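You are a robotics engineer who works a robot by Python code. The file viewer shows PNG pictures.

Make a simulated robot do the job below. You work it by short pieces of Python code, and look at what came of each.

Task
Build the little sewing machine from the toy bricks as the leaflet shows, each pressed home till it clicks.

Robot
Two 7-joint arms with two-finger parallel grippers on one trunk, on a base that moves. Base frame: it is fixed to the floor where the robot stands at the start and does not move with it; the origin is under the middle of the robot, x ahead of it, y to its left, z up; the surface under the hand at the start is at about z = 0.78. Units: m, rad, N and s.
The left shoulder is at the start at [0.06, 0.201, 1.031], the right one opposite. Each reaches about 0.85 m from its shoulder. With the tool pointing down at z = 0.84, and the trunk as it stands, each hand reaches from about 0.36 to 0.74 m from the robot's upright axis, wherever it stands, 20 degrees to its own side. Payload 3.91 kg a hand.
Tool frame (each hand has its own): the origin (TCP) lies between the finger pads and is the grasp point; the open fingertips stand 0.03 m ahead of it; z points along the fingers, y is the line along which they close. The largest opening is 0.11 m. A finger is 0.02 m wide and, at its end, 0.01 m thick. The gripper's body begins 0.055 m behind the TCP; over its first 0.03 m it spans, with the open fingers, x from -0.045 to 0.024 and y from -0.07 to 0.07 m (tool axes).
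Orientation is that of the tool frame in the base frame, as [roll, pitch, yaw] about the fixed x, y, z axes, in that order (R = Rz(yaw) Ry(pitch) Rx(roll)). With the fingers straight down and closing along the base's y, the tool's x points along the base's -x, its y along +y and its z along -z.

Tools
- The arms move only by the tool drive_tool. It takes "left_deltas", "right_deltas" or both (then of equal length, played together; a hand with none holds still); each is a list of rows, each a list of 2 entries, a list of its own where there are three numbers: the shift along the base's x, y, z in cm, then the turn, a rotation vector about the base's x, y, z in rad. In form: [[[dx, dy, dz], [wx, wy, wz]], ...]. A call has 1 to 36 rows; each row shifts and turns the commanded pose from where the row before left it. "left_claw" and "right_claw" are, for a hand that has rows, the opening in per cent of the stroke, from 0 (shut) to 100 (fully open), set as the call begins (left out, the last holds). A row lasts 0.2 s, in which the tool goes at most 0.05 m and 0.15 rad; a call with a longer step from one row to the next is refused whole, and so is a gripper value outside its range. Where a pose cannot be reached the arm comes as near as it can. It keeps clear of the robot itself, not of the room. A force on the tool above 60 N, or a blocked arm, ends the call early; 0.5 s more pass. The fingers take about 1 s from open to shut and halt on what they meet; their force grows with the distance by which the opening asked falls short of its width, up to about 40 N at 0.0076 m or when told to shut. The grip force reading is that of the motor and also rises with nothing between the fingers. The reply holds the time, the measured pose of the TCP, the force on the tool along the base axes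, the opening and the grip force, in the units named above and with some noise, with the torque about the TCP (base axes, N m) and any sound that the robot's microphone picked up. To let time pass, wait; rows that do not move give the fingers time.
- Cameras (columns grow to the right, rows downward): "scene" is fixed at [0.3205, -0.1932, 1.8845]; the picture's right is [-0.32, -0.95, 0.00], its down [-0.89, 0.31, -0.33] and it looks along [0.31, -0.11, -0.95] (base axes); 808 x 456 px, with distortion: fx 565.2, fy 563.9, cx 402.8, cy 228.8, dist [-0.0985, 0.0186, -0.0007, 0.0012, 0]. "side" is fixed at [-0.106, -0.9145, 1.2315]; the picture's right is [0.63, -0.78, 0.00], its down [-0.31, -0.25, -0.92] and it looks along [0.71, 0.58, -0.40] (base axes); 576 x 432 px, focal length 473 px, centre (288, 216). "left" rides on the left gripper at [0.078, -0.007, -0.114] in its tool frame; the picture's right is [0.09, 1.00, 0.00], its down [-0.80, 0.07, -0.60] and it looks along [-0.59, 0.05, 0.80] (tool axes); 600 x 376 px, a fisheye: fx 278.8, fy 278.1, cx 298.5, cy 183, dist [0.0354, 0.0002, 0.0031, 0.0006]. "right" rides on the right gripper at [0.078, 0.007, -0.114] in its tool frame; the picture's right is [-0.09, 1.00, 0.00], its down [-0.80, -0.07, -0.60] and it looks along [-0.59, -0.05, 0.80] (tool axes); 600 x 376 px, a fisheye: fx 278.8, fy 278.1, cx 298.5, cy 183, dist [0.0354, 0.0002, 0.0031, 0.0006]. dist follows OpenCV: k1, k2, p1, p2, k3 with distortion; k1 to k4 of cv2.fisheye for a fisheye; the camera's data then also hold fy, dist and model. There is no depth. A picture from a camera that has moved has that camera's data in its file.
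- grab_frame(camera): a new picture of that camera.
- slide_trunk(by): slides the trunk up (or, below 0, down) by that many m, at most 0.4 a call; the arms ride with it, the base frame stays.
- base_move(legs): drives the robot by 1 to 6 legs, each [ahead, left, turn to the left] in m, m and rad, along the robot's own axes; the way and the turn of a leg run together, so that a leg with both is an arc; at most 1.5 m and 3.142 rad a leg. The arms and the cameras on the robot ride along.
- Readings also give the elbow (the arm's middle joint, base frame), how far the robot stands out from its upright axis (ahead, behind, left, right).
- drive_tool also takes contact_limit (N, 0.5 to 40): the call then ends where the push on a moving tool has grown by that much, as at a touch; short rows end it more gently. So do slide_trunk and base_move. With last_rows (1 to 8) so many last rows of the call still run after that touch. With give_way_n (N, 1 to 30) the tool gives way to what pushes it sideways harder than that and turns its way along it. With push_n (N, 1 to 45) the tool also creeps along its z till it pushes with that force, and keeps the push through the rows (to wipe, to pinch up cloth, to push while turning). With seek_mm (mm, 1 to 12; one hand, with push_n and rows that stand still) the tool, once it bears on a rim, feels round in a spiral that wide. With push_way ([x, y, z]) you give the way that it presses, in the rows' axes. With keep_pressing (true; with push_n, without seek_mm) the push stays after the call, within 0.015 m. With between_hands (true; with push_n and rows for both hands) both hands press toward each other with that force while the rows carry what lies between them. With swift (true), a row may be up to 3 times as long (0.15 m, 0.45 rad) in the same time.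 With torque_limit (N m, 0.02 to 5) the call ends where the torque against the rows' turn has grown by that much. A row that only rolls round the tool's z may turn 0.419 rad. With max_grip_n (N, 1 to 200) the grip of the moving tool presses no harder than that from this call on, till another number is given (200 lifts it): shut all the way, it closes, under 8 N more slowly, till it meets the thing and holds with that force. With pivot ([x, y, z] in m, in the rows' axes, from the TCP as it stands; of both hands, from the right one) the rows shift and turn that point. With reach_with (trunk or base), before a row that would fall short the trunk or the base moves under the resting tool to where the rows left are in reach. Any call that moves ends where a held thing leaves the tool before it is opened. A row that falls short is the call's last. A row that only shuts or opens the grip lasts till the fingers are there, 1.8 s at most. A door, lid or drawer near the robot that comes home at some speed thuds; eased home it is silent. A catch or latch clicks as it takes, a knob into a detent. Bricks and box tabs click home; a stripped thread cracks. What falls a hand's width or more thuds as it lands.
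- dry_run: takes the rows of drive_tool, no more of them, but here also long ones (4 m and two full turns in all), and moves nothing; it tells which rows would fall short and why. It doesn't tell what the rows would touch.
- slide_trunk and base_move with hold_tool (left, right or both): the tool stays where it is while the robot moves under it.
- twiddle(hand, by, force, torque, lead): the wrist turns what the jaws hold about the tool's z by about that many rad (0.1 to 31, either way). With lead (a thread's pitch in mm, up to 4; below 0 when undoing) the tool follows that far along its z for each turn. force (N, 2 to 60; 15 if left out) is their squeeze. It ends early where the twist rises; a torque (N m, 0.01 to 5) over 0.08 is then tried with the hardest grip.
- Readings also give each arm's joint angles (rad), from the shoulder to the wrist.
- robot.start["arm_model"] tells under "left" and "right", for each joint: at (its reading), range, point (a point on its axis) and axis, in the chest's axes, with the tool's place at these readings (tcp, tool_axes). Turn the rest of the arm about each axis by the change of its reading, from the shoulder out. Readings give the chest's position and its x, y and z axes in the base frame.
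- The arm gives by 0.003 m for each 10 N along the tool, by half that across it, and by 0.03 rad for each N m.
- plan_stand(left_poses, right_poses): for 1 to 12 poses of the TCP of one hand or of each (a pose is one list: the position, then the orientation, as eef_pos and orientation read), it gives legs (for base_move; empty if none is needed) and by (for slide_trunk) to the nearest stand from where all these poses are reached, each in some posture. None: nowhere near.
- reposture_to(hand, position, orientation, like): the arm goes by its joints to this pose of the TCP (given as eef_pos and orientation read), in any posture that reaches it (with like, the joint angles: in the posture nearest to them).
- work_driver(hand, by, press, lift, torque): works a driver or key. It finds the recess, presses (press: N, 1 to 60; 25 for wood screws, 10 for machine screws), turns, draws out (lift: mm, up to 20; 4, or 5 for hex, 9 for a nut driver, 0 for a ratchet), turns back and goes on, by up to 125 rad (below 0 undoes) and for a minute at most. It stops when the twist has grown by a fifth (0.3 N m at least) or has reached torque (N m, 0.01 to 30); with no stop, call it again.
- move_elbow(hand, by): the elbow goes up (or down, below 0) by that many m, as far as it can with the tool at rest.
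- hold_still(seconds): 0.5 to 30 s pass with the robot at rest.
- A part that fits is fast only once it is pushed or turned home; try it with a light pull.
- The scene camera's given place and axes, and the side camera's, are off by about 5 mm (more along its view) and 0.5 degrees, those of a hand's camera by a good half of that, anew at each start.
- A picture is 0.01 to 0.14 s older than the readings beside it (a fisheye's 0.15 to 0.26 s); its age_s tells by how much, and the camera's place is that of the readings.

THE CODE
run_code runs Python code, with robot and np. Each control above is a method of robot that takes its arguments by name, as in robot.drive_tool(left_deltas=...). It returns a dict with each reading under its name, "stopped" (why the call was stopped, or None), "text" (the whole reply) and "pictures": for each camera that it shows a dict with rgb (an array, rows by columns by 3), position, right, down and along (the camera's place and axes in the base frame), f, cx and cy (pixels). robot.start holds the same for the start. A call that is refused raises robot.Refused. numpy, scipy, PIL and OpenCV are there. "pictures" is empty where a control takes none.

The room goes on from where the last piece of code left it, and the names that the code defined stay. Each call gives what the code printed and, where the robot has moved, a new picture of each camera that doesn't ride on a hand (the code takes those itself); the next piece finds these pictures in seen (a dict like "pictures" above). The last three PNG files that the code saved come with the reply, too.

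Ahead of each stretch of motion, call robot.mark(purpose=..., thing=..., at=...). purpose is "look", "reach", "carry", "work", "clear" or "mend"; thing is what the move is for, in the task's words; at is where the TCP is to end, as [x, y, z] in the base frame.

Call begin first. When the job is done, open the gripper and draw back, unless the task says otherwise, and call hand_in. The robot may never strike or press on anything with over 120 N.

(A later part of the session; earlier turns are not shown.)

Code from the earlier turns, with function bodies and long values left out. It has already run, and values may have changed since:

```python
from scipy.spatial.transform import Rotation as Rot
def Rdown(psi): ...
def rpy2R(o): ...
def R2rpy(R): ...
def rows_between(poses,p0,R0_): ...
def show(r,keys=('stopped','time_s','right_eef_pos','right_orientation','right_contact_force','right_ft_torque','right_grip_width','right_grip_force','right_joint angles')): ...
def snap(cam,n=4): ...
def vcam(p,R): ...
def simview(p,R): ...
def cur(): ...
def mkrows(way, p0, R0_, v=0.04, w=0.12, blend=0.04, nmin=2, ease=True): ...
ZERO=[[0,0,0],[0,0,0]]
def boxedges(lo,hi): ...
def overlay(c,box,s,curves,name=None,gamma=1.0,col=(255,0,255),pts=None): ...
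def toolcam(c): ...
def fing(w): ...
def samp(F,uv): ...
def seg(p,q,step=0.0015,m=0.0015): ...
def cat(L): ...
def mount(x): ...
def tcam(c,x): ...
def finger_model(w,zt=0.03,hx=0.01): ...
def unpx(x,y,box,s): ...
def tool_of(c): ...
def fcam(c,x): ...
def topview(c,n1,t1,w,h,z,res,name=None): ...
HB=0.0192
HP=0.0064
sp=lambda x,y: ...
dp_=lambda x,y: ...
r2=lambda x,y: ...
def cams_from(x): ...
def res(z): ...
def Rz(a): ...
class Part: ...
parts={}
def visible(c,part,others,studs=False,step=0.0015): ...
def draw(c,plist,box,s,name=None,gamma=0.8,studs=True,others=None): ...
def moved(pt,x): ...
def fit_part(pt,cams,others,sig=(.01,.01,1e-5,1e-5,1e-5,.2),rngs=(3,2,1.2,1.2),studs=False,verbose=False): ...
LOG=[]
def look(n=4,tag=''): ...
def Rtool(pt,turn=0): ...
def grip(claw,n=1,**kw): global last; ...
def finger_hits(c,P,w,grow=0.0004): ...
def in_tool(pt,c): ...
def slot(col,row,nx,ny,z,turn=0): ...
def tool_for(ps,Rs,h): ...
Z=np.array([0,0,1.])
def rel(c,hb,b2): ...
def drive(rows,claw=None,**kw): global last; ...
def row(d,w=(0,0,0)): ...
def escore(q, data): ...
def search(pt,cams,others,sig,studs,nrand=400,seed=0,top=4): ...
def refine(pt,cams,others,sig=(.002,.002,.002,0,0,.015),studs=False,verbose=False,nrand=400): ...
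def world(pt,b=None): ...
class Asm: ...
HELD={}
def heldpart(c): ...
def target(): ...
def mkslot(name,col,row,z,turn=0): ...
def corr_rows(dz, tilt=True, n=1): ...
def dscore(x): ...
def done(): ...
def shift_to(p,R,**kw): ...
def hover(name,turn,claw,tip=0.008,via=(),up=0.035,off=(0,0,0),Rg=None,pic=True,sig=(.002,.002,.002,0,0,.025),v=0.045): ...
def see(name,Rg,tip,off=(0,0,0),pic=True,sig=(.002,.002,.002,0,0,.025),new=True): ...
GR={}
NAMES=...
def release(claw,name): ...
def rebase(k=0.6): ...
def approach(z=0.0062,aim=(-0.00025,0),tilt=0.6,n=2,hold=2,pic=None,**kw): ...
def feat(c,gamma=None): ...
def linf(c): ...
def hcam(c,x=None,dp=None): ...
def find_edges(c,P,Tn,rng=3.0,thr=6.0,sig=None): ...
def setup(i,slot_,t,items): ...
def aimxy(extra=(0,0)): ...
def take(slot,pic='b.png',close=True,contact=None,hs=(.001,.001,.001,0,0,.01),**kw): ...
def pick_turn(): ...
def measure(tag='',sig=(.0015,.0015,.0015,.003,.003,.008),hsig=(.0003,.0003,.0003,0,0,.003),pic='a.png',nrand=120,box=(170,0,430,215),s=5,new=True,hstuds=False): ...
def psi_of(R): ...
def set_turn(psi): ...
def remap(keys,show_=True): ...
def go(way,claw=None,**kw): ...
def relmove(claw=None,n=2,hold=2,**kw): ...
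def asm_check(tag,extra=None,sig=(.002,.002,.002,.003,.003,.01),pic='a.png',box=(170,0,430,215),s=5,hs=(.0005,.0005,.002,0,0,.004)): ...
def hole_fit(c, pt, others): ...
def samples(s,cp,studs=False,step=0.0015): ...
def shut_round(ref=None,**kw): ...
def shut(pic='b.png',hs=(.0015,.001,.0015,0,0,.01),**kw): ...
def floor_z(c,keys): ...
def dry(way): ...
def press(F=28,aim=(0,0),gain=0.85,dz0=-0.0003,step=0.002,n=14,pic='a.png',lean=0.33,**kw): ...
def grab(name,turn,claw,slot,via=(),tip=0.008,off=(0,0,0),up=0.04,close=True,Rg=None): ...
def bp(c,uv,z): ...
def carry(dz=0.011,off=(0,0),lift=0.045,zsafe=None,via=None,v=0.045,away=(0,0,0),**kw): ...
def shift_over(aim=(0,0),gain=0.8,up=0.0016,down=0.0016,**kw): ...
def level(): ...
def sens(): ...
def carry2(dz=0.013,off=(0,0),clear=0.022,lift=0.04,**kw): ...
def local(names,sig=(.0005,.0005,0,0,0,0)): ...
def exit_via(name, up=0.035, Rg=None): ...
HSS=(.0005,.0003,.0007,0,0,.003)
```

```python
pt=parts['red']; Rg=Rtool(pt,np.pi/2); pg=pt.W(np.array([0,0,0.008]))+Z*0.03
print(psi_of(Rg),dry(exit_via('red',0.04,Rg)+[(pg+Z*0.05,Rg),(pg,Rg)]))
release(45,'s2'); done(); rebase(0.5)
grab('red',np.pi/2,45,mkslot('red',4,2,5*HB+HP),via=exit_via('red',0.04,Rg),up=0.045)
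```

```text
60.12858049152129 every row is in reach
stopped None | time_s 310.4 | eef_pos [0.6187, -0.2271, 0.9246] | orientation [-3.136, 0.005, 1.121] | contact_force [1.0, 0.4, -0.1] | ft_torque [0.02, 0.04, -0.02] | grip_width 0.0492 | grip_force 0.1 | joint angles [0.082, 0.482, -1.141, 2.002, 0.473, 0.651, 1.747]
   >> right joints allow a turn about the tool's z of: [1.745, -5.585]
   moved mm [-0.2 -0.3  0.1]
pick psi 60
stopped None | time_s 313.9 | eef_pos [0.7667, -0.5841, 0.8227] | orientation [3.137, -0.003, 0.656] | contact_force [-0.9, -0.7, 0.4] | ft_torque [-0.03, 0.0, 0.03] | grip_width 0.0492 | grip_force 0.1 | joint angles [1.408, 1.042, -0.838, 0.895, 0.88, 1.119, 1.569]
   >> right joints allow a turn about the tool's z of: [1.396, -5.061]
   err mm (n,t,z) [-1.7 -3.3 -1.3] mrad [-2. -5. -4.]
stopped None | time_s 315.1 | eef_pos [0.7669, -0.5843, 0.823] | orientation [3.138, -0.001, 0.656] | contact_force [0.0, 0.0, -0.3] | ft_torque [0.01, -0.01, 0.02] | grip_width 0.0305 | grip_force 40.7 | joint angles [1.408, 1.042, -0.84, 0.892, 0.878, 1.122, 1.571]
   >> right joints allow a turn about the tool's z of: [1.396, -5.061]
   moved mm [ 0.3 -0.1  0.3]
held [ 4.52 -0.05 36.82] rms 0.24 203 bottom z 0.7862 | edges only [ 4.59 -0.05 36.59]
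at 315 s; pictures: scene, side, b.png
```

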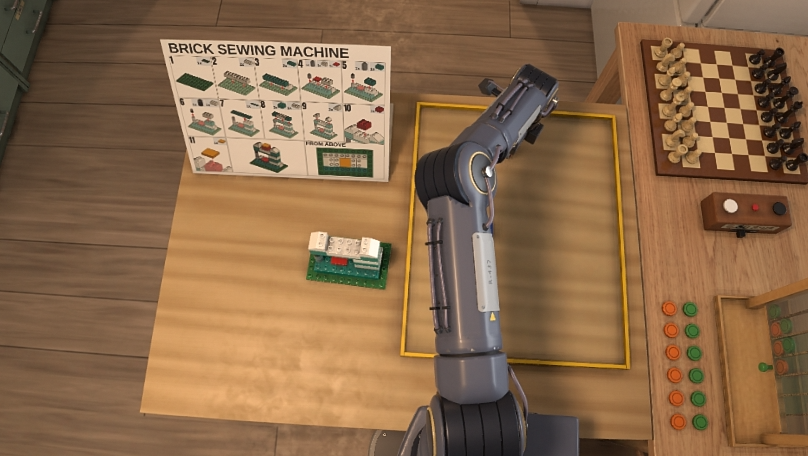

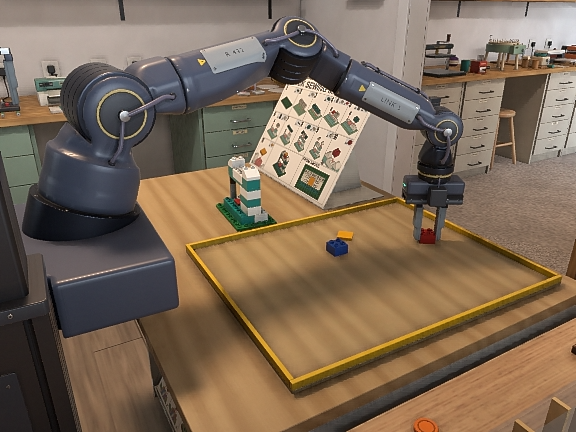

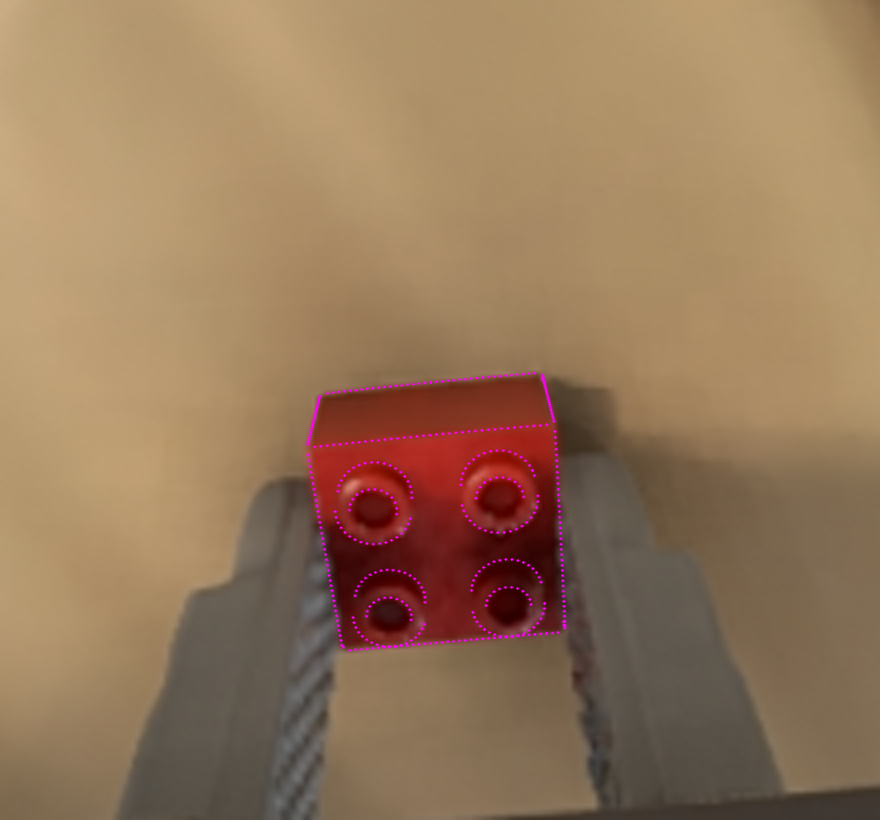

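```python
set_turn(87); carry2(dz=0.014,hstuds=True,clear=0.018); local(['w4c','s1'])
```

```text
psi now 60 -> at place 86
stopped None | time_s 318.2 | eef_pos [0.6374, -0.1892, 0.9366] | orientation [3.138, 0.001, 1.11] | contact_force [-0.5, 0.1, 0.1] | ft_torque [-0.01, 0.03, -0.02] | grip_width 0.0305 | grip_force 39.5 | joint angles [0.0, 0.536, -1.157, 1.909, 0.468, 0.724, 1.871]
   >> right joints allow a turn about the tool's z of: [1.571, -5.585]
   err mm (n,t,z) [ 1.  -0.9 -4.3] mrad [-2. -3.  1.]
hover: off mm [-0.82  0.81 10.65] deg [ 0.63 -0.26  0.19] | held [ 4.52 -0.05 36.82] refit [ 4.38 -0.04 36.97] rms 0.29 -> off [-0.68  0.82 10.5 ] | base [0.6602 0.071  0.7803] yaw -93.63 rms 0.41 n 1509
   local w4c [-0.31 -0.02 -0.  ] rms 0.30 45
   local s1 [-0.01 -0.02 -0.  ] rms 0.29 163
at 318 s; pictures: scene, side, a.png
```

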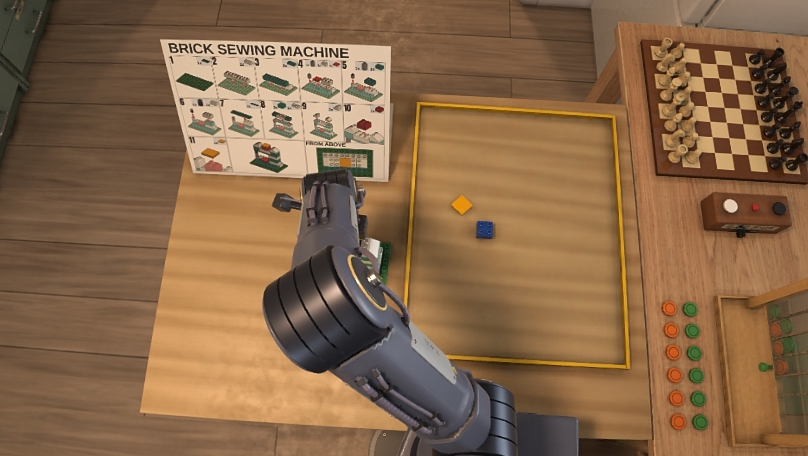

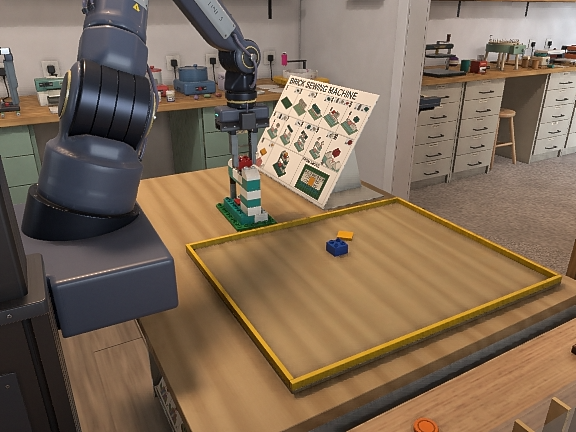

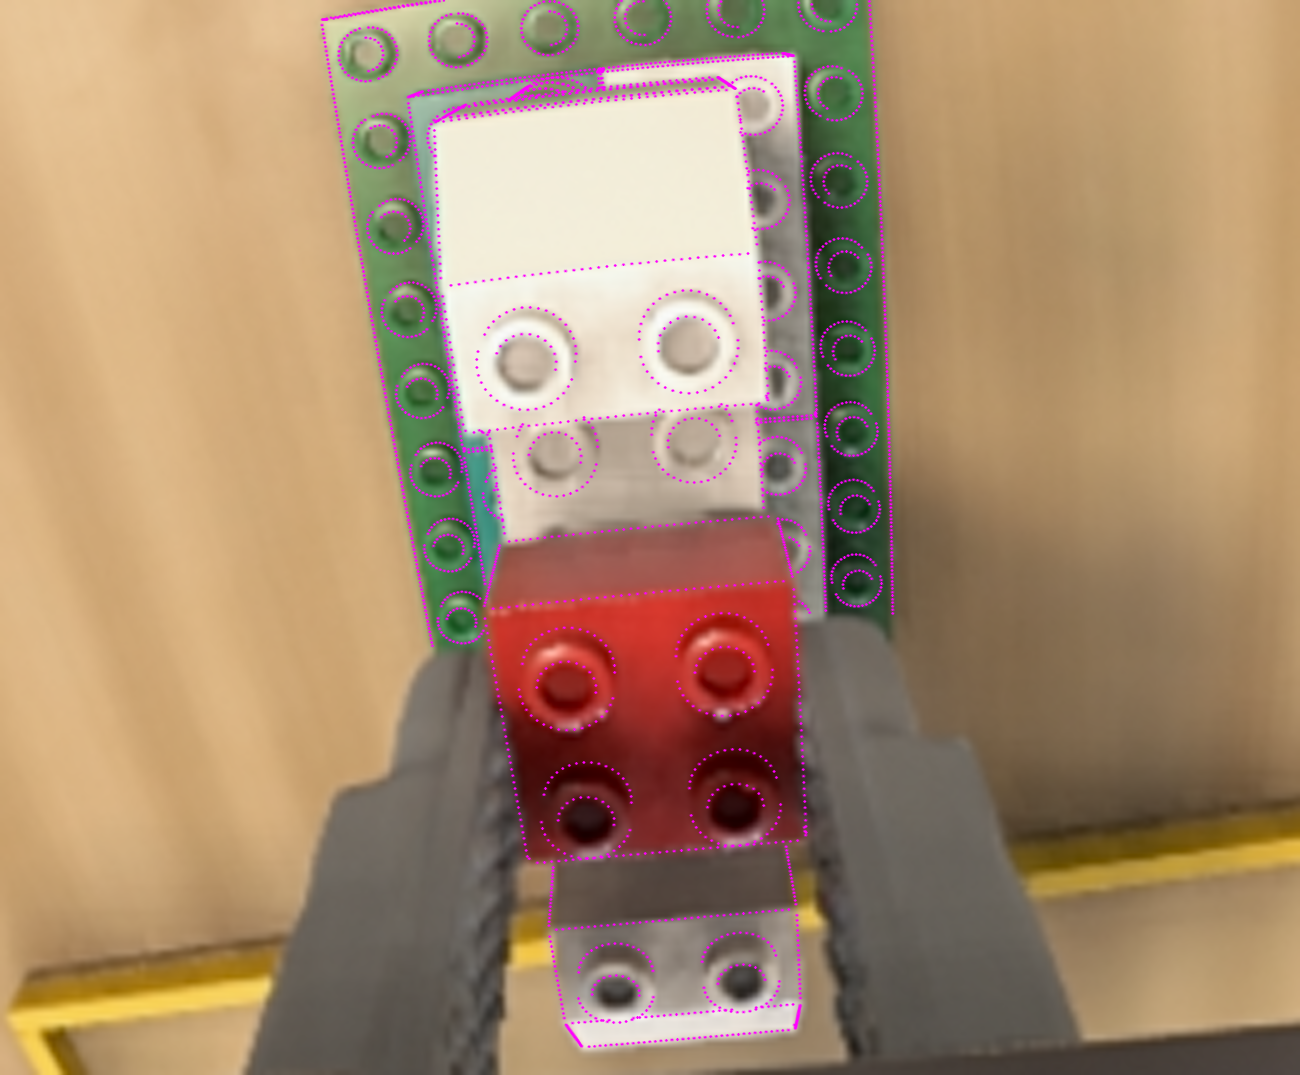

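```python
HELD['t']=0.5*(HELD['t']+HELD['refit'][0])
HELD['e'][:2]=np.array([-0.0006,0.0008]); HELD['w'][2]*=0.5
approach(z=0.0056,aim=(0,0),hstuds=True,tilt=0.4)
```

```text
stopped None | time_s 319.1 | eef_pos [0.6366, -0.1887, 0.9321] | orientation [-3.134, -0.007, 1.111] | contact_force [0.0, 0.8, 0.6] | ft_torque [0.0, 0.02, 0.02] | grip_width 0.0305 | grip_force 40.6 | joint angles [0.024, 0.536, -1.134, 1.913, 0.483, 0.717, 1.852]
   >> right joints allow a turn about the tool's z of: [1.571, -5.585]
   moved mm [-0.9  0.2 -4.5]
near: off mm [-0.56 -0.72  6.18] deg [0.15 0.11 0.16] | held [ 4.45 -0.04 36.89] refit [ 4.39 -0.02 36.97] rms 0.26 -> off [-0.5 -0.7  6.1] | base [0.6602 0.0718 0.7803] yaw -93.55 rms 0.44 n 1492
at 319 s; pictures: scene, side
```

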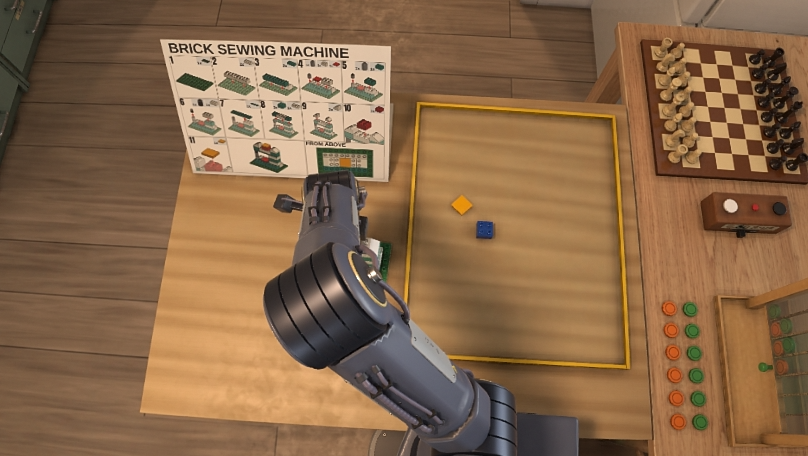

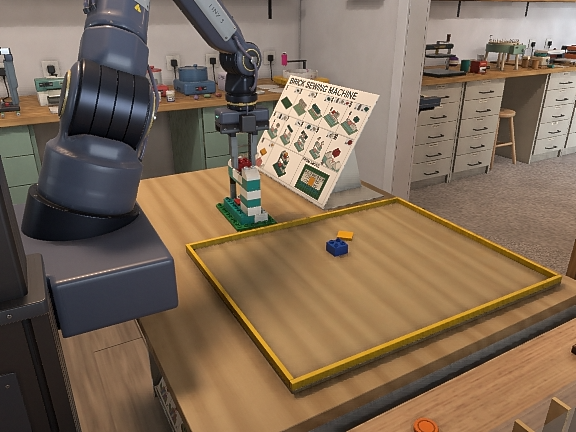

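```python
HELD['e'][:2]=np.array([-0.0005,-0.0003]); HELD['w'][2]=0
approach(z=0.004,aim=(0,0),hstuds=True,tilt=0,n=2)
```

```text
stopped None | time_s 320.0 | eef_pos [0.6348, -0.1889, 0.9319] | orientation [-3.134, -0.006, 1.111] | contact_force [0.2, 0.1, -0.3] | ft_torque [0.01, -0.05, 0.03] | grip_width 0.0305 | grip_force 40.2 | joint angles [0.03, 0.536, -1.133, 1.915, 0.485, 0.714, 1.848]
   >> right joints allow a turn about the tool's z of: [1.571, -5.76]
   moved mm [-1.6 -0.9 -0.2]
near: off mm [ 0.81 -0.35  4.83] deg [0.04 0.17 0.14] | held [ 4.45 -0.04 36.89] refit [ 4.35 -0.02 36.98] rms 0.27 -> off [ 0.91 -0.32  4.74] | base [0.6585 0.072  0.7814] yaw -93.53 rms 0.32 n 1469
at 320 s; pictures: scene, side
```

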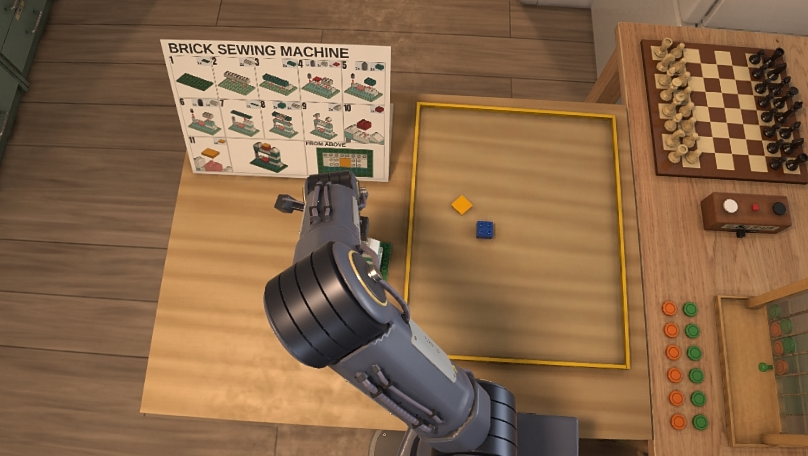

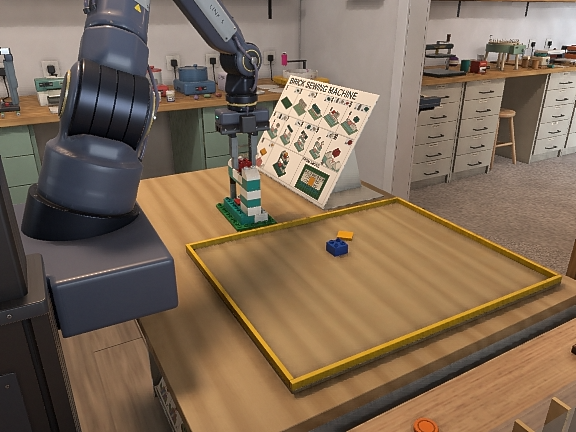

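```python
HELD['w'][:]=0; HELD['e'][:2]=np.array([0.0004,-0.00005])
press(F=28,gain=1.0,dz0=-0.0002,hstuds=True)
```

```text
commanded [-0.4   0.05]
stopped stopped in row 9 (right hand): the force on the tool changed by as much as was asked; the commanded pose now lies on the row's line, as far along as the tool got | time_s 322.4 | eef_pos [0.6361, -0.1894, 0.9285] | orientation [3.141, -0.004, 1.109] | contact_force [-0.6, -0.6, -1.4] | ft_torque [0.02, -0.01, -0.03] | grip_width 0.0305 | grip_force 40.0 | joint angles [0.031, 0.545, -1.127, 1.916, 0.49, 0.703, 1.85]
   >> right joints allow a turn about the tool's z of: [1.571, -5.76]
   >> heard: click
   >> stopped in row 9 (right hand): the force on the tool changed by as much as was asked; the commanded pose now lies on the row's line, as far along as the tool got
   moved mm [ 1.4  0.  -3.4]
pressed: off mm [-0.07  0.23 -0.34] deg [0.54 0.09 0.56] | held [ 4.45 -0.04 36.89] refit [ 4.27  0.02 36.86] rms 0.23 -> off [ 0.11  0.29 -0.31] | base [0.6595 0.071  0.7832] yaw -94.06 rms 0.42 n 1484
CLICK
at 322 s; pictures: scene, side, a.png
```

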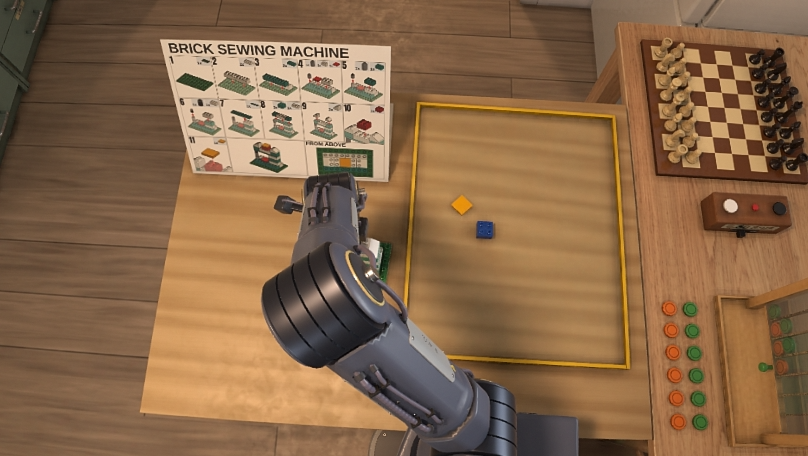

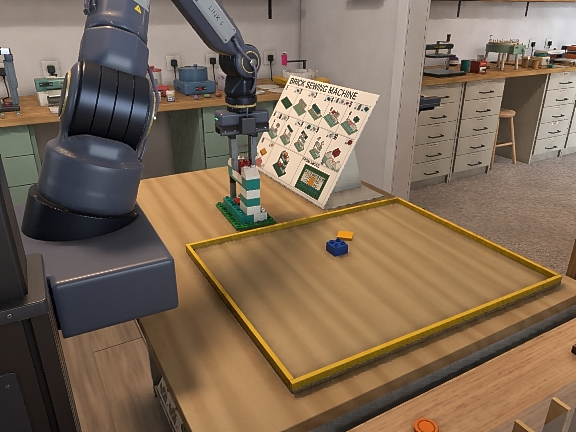

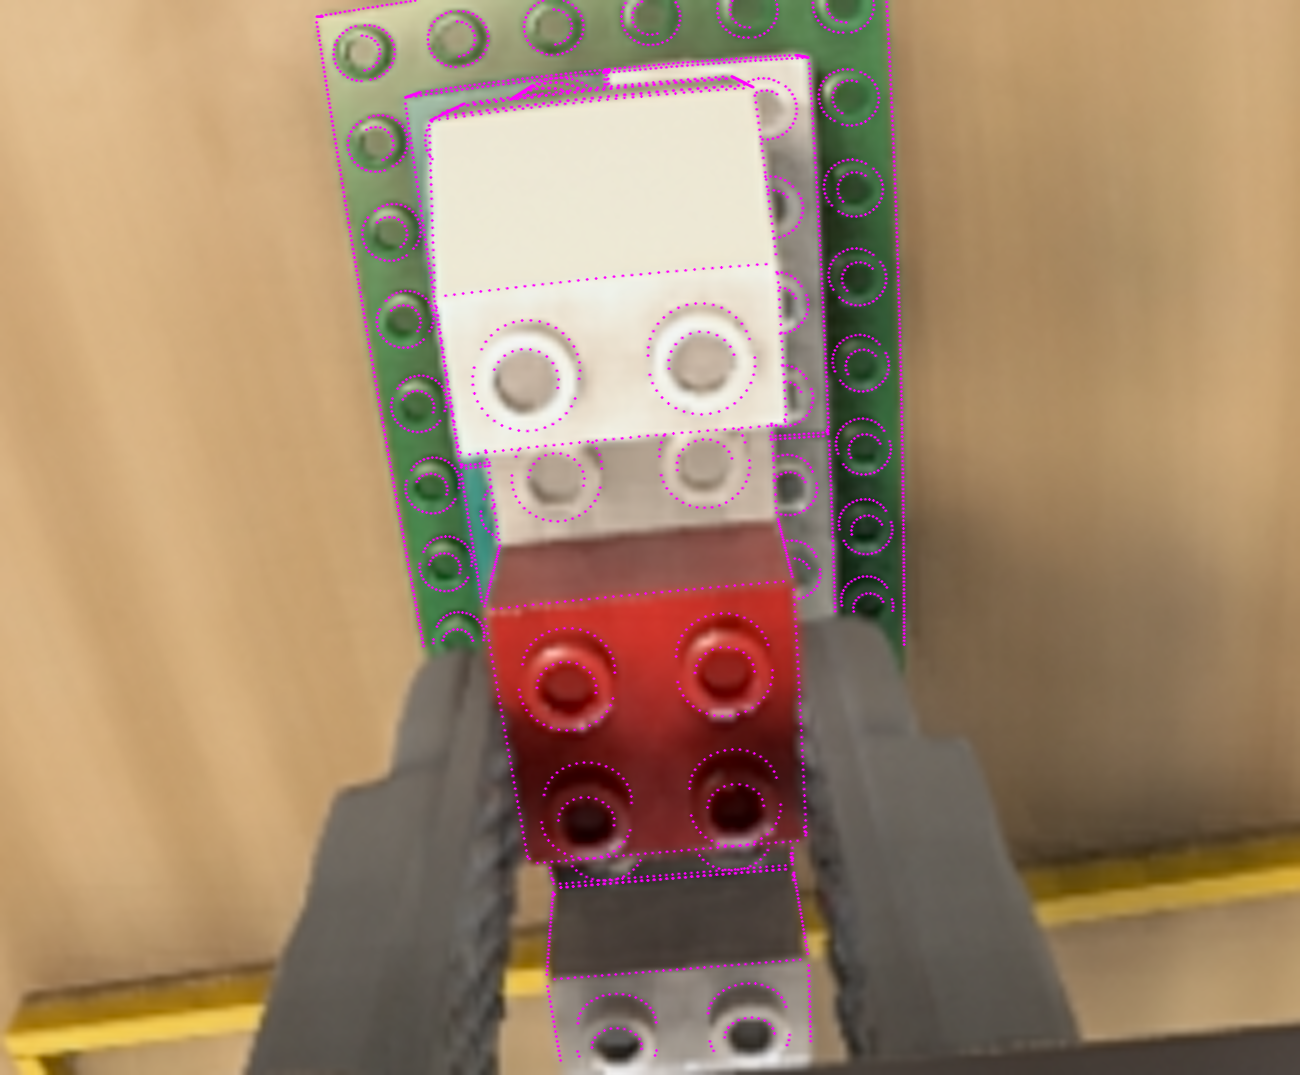

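```python
robot.mark(purpose='work',thing=NAMES['red'],at=(cur()[0]-Z*0.003).tolist())
drive([row(-Z*0.0017)]*2+[ZERO]*2)
level(); measure('down',hstuds=True,pic=None,sig=(.002,.002,.002,.003,.003,.01),nrand=200)
```

```text
stopped None | time_s 323.3 | eef_pos [0.6368, -0.1889, 0.9251] | orientation [3.14, -0.006, 1.109] | contact_force [0.5, -0.2, 0.3] | ft_torque [-0.01, -0.02, 0.01] | grip_width 0.0305 | grip_force 39.8 | joint angles [0.037, 0.548, -1.121, 1.922, 0.497, 0.691, 1.845]
   >> right joints allow a turn about the tool's z of: [1.571, -5.76]
   moved mm [ 0.5  0.7 -3.4]
down: off mm [-0.06  0.23 -0.45] deg [0.52 0.1  0.57] | held [ 4.45 -0.04 36.89] refit [ 4.28  0.01 36.84] rms 0.23 -> off [ 0.11  0.28 -0.39] | base [0.6602 0.072  0.7799] yaw -94.07 rms 0.42 n 1484
at 323 s; pictures: scene, side
```

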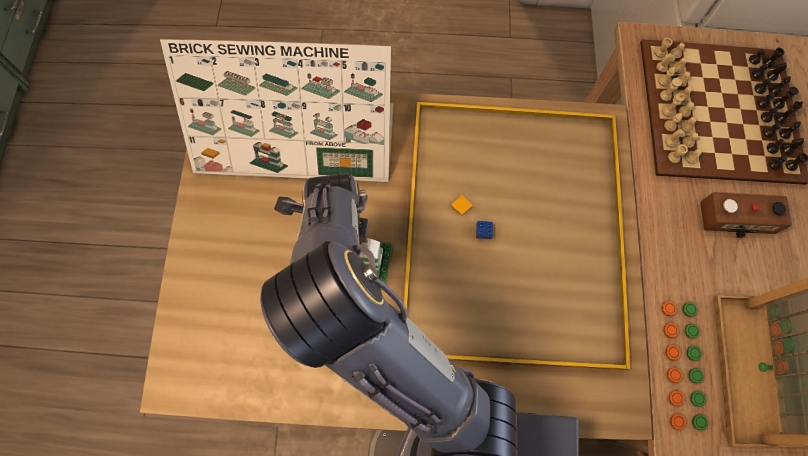

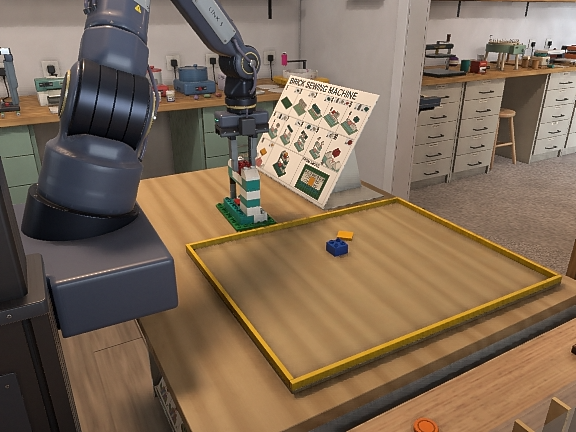

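```python
Rg=Rtool(parts['otile'],0)
release(45,'red'); done(); rebase(0.5)
hover('otile',0,45,tip=0.0013,via=exit_via('otile',0.04,Rg),up=0.018)
print(floor_z(GR['c'],['blue']))
```

```text
stopped None | time_s 324.1 | eef_pos [0.6349, -0.1886, 0.9246] | orientation [3.14, -0.004, 1.109] | contact_force [0.9, -1.3, 0.3] | ft_torque [0.04, 0.02, 0.03] | grip_width 0.0496 | grip_force 0.1 | joint angles [0.04, 0.552, -1.117, 1.922, 0.499, 0.691, 1.843]
   >> right joints allow a turn about the tool's z of: [1.571, -5.76]
   moved mm [-1.9 -0.4 -0.5]
stopped None | time_s 326.6 | eef_pos [0.6753, -0.4414, 0.8354] | orientation [-3.138, 0.005, 0.434] | contact_force [0.4, 0.6, 0.5] | ft_torque [0.01, 0.02, 0.0] | grip_width 0.0496 | grip_force 0.0 | joint angles [0.955, 0.771, -0.913, 1.648, 0.913, 0.777, 1.662]
   >> right joints allow a turn about the tool's z of: [1.396, -6.109]
   err mm (n,t,z) [-2.6 -0.2  0.1] mrad [1. 6. 1.]
otile moved mm [-2.06  0.76  0.45] deg [-0.   -0.   -0.28] rms 0.18 110
   z 0.7864
blue hidden 66
[]
at 327 s; pictures: scene, side, a.png
```

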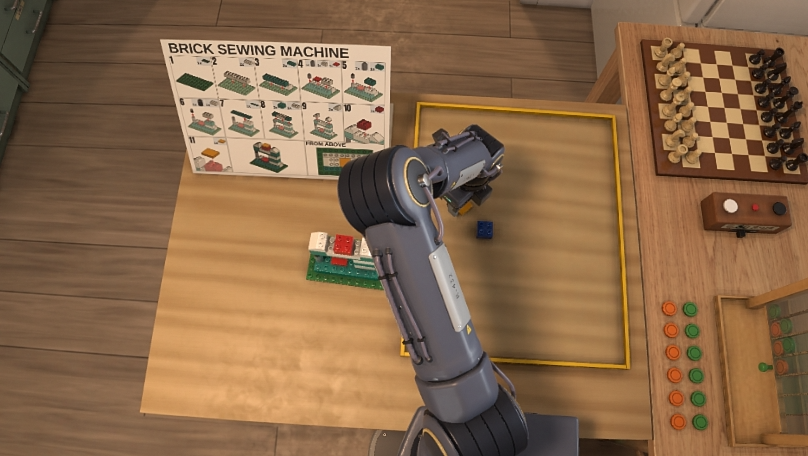

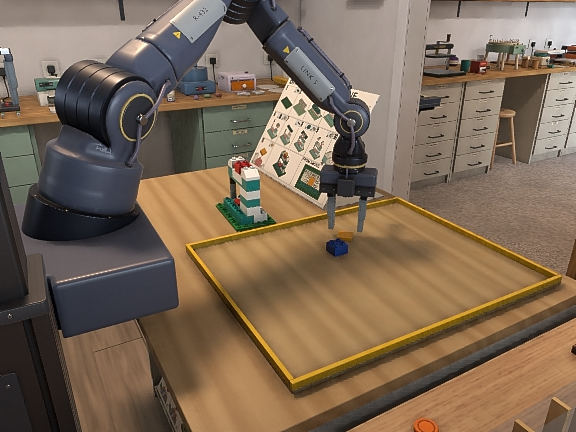

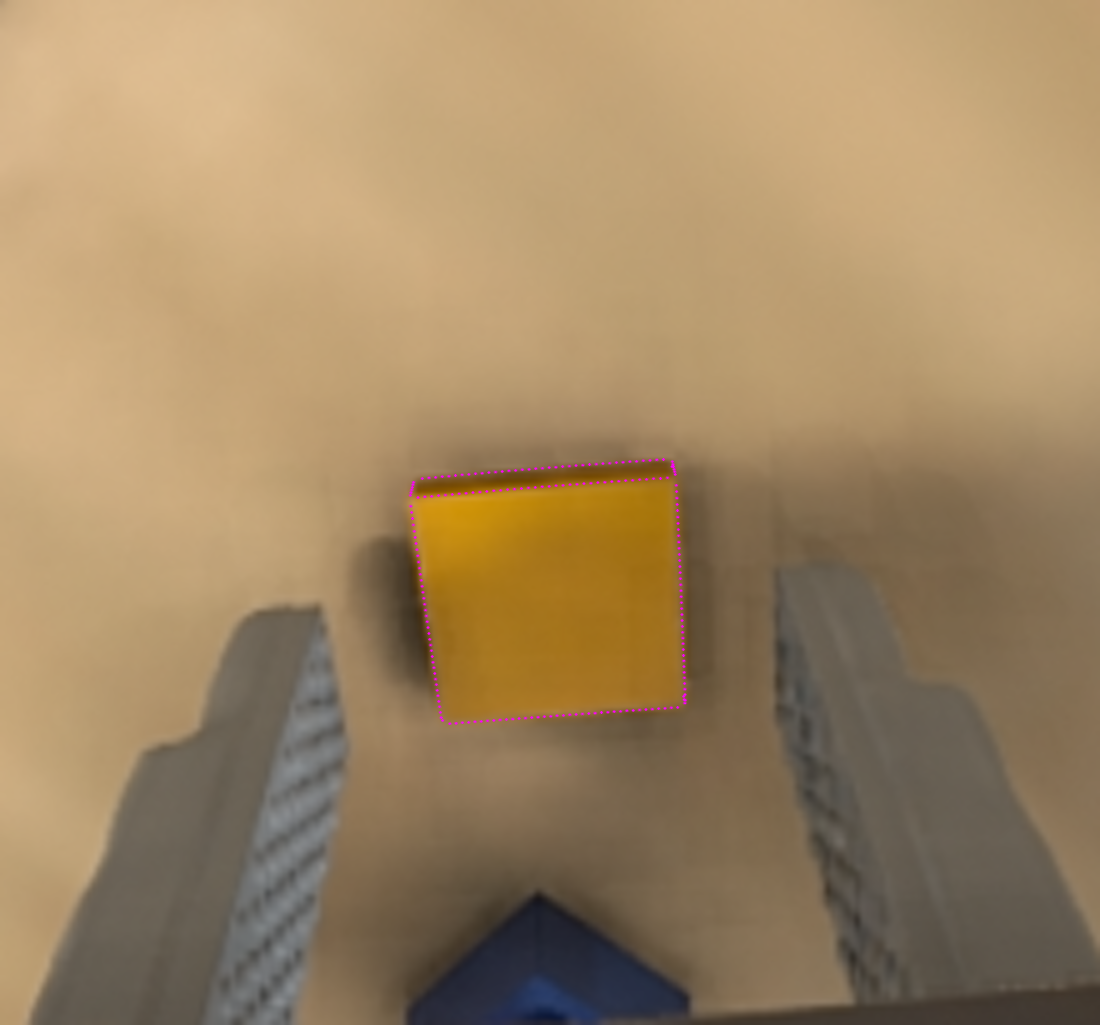

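```python
GR['tip']=0.0012
relmove(n=2,hold=2)
c=look(4,'down otile'); q=refine(GR['q'],[c],[],sig=(.002,.002,.002,0,0,.01),nrand=200,verbose=True); t,R_=in_tool(q,c); print(t*1000,q.p[2])
```

```text
stopped None | time_s 327.5 | eef_pos [0.6783, -0.4416, 0.8181] | orientation [3.139, -0.002, 0.425] | contact_force [-0.1, -0.3, 0.2] | ft_torque [-0.01, -0.02, 0.03] | grip_width 0.0496 | grip_force 0.1 | joint angles [0.977, 0.806, -0.88, 1.635, 0.949, 0.745, 1.651]
   >> right joints allow a turn about the tool's z of: [1.396, -6.109]
   moved mm [  2.9   1.  -17.3]
otile moved mm [ 1.88 -0.45 -0.1 ] deg [ 0.   -0.   -0.19] rms 0.15 109
[-0.6806 -0.1447 31.7496] 0.7863488453384649
at 328 s; pictures: scene, side
```

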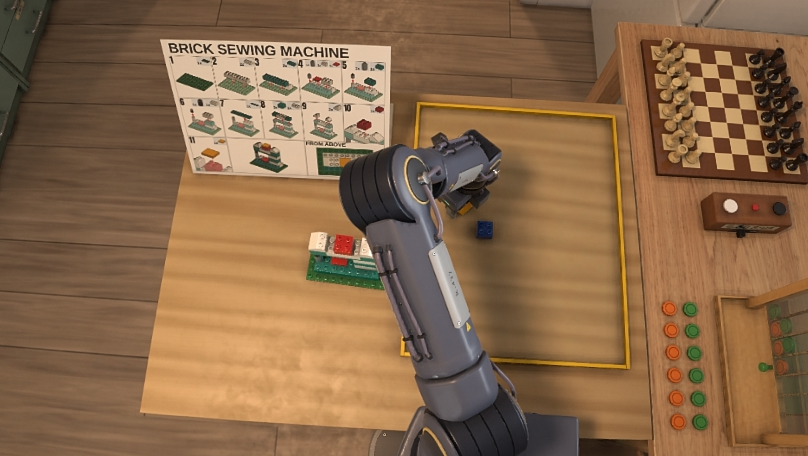

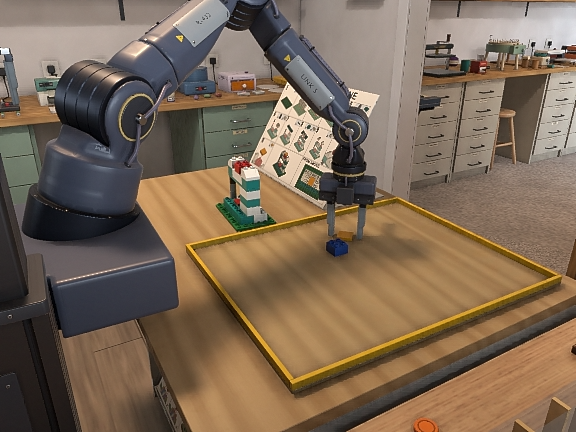

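```python
HELD.clear(); HELD.update(part=parts['otile'],slot=mkslot('otile',4,2,6*HB+HP),t=t*[1,0,1]-[0,0,0.0009],R=Rot.from_matrix(GR['Rg'].T@GR['q'].R).as_matrix())
drive([row(-Z*0.0009)]+[ZERO]*4,claw=0)
c=look(6,'grip'); LOG[-1]['held']=c['held']=True
h=refine(heldpart(c),[c],[],sig=(.001,.001,.001,0,0,.008),nrand=200); HELD['t'],HELD['R']=in_tool(h,c)
print(HELD['t']*1000,h.rms,h.N,h.p[2])
draw(c,[h],(240,80,360,200),8,'a.png'); rebase(0.3)
```

```text
stopped None | time_s 329.1 | eef_pos [0.6781, -0.4409, 0.8163] | orientation [-3.139, -0.003, 0.425] | contact_force [0.5, 0.5, 0.1] | ft_torque [-0.03, 0.0, -0.03] | grip_width 0.0305 | grip_force 39.9 | joint angles [0.986, 0.806, -0.874, 1.634, 0.953, 0.749, 1.644]
   >> right joints allow a turn about the tool's z of: [1.396, -6.109]
   moved mm [-0.5  0.6 -1.8]
[-0.4836 -0.219  30.5386] 0.26033317869112105 98 0.785760785403013
at 329 s; pictures: scene, side, a.png
```

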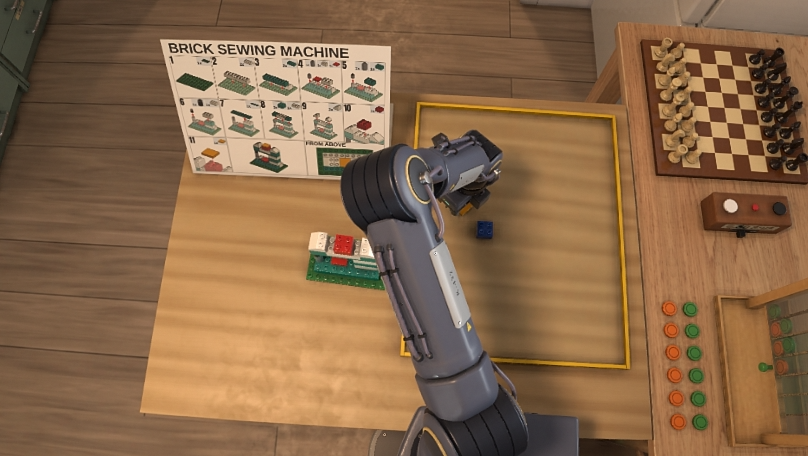

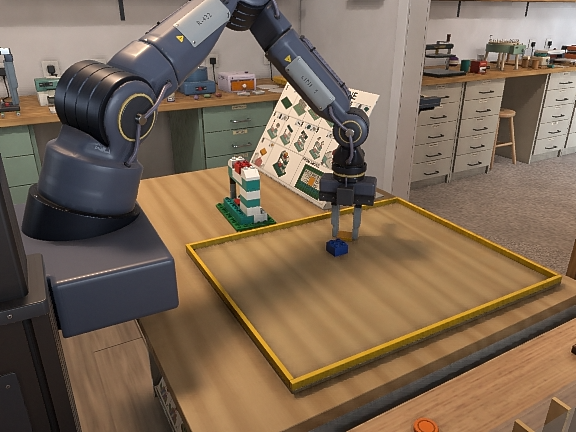

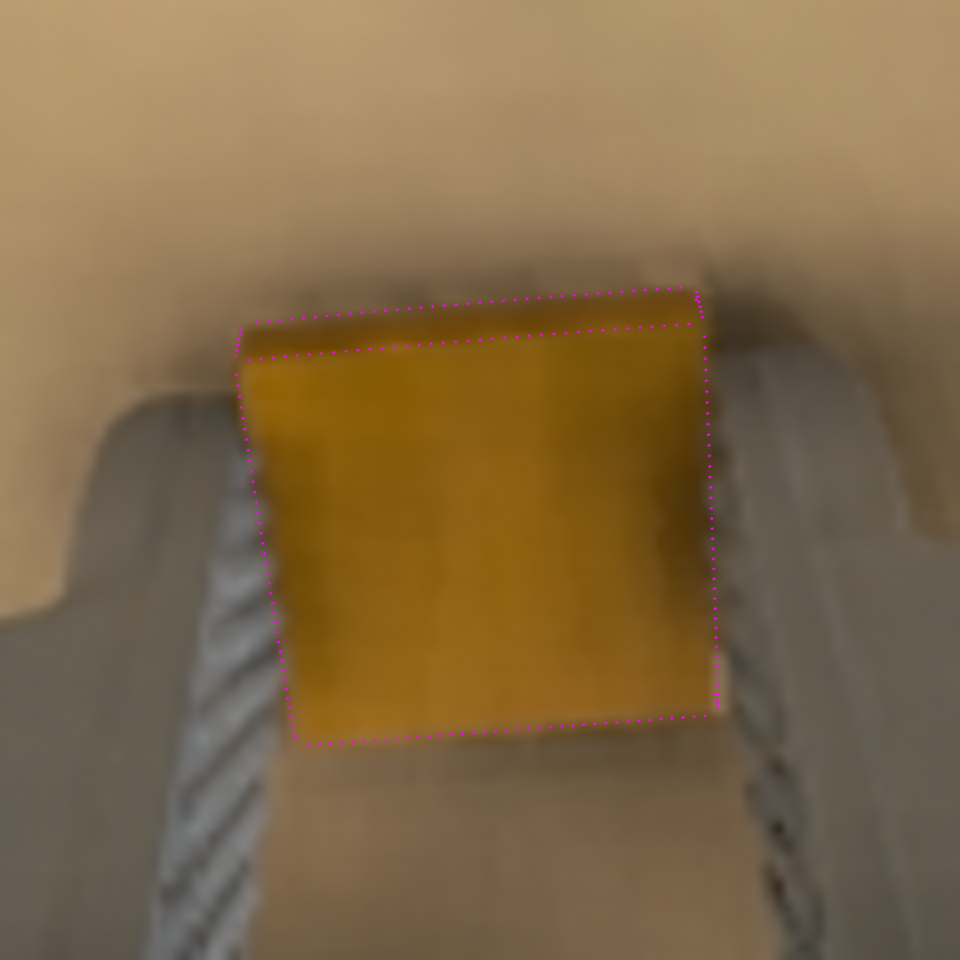

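```python
HST=(.0006,.0003,.0008,0,0,.003)
set_turn(87); carry2(dz=0.014,clear=0.022,hsig=HST); local(['red','s1','s2'])
```

```text
psi now 47 -> at place 86
stopped None | time_s 331.7 | eef_pos [0.6391, -0.1833, 0.9537] | orientation [3.141, -0.001, 1.11] | contact_force [-0.2, 0.5, 0.0] | ft_torque [0.0, 0.04, 0.01] | grip_width 0.0305 | grip_force 39.9 | joint angles [-0.052, 0.518, -1.201, 1.885, 0.436, 0.777, 1.909]
   >> right joints allow a turn about the tool's z of: [1.571, -5.585]
   err mm (n,t,z) [0.4 0.4 1.3] mrad [ 1. -1. -2.]
hover: off mm [-2.05  1.53 14.19] deg [ 0.35 -0.13 -0.14] | held [-0.48 -0.22 30.54] refit [-0.37 -0.07 29.98] rms 0.29 -> off [-2.16  1.68 14.75] | base [0.6582 0.0711 0.781 ] yaw -94.05 rms 0.42 n 1736
   local s1 [-0.02 -0.02 -0.  ] rms 0.27 163
   local s2 [-0.02  0.02  0.  ] rms 0.29 154
   local red [-0.03  0.15  0.  ] rms 0.16 50
at 332 s; pictures: scene, side, a.png
```

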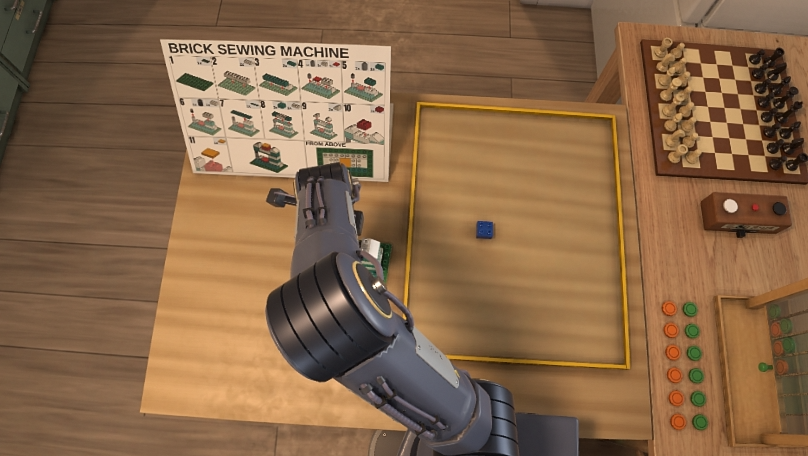

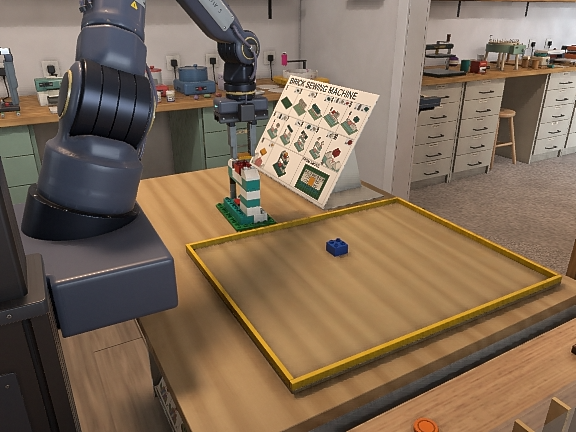

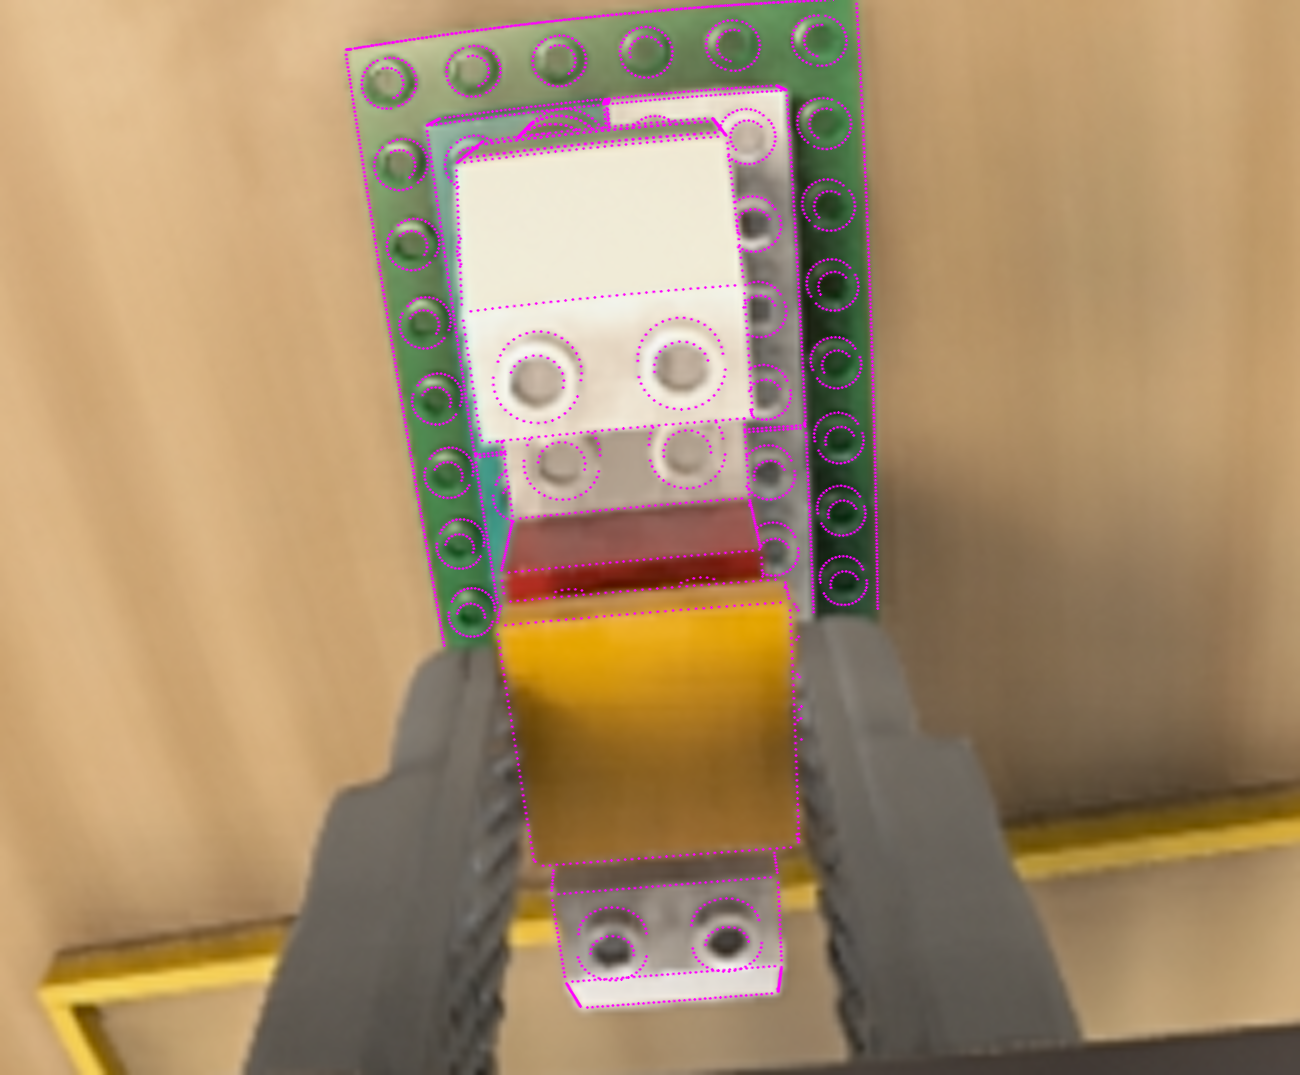

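```python
HELD['t']=np.array([-0.00042,-0.00012,0.0303]); measure('again',new=False,hsig=HST,pic=None)
HELD['e'][:2]=(HELD['e'][:2]-[0,0.00015])*0.7; HELD['w'][2]*=0.5
approach(z=0.0075,aim=(0,0),hsig=HST,tilt=0)
```

```text
again: off mm [-2.12  1.63 14.43] deg [ 0.35 -0.14 -0.14] | held [-0.42 -0.12 30.3 ] refit [-0.37 -0.07 29.98] rms 0.28 -> off [-2.17  1.67 14.75] | base [0.6582 0.0711 0.781 ] yaw -94.05 rms 0.41 n 1735
stopped None | time_s 332.6 | eef_pos [0.6366, -0.1838, 0.9458] | orientation [3.141, 0.001, 1.108] | contact_force [0.0, 0.3, -0.6] | ft_torque [-0.01, -0.01, 0.0] | grip_width 0.0305 | grip_force 39.7 | joint angles [-0.037, 0.527, -1.183, 1.899, 0.45, 0.754, 1.897]
   >> right joints allow a turn about the tool's z of: [1.571, -5.585]
   moved mm [-2.1 -1.4 -7.9]
near: off mm [ 0.06 -0.38  7.29] deg [ 0.41 -0.11 -0.25] | held [-0.42 -0.12 30.3 ] refit [-0.49 -0.11 30.25] rms 0.28 -> off [ 0.13 -0.38  7.33] | base [0.6581 0.0713 0.7802] yaw -94.06 rms 0.38 n 1739
at 333 s; pictures: scene, side
```

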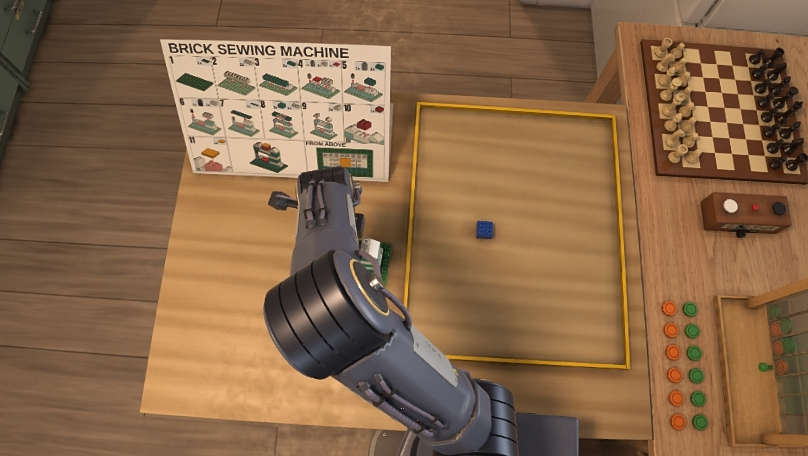

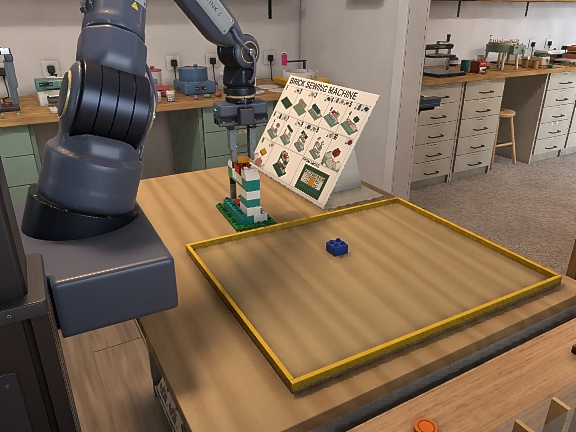

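```python
HELD['e'][:2]=np.array([0.0,-0.0002]); HELD['w'][2]*=0.8
approach(z=0.0038,aim=(0,0),hsig=HST,tilt=0,n=2)
```

```text
stopped None | time_s 333.5 | eef_pos [0.6366, -0.1839, 0.9428] | orientation [-3.139, 0.002, 1.117] | contact_force [0.4, -0.4, 0.0] | ft_torque [-0.03, 0.01, -0.01] | grip_width 0.0305 | grip_force 39.7 | joint angles [-0.024, 0.532, -1.171, 1.897, 0.456, 0.749, 1.887]
   >> right joints allow a turn about the tool's z of: [1.571, -5.585]
   moved mm [ 0.  -0.1 -3. ]
near: off mm [-0.9  -0.54  4.39] deg [ 0.34 -0.2   0.32] | held [-0.42 -0.12 30.3 ] refit [-0.49 -0.09 30.22] rms 0.32 -> off [-0.83 -0.51  4.47] | base [0.6579 0.0703 0.7801] yaw -94.11 rms 0.41 n 1727
at 334 s; pictures: scene, side
```

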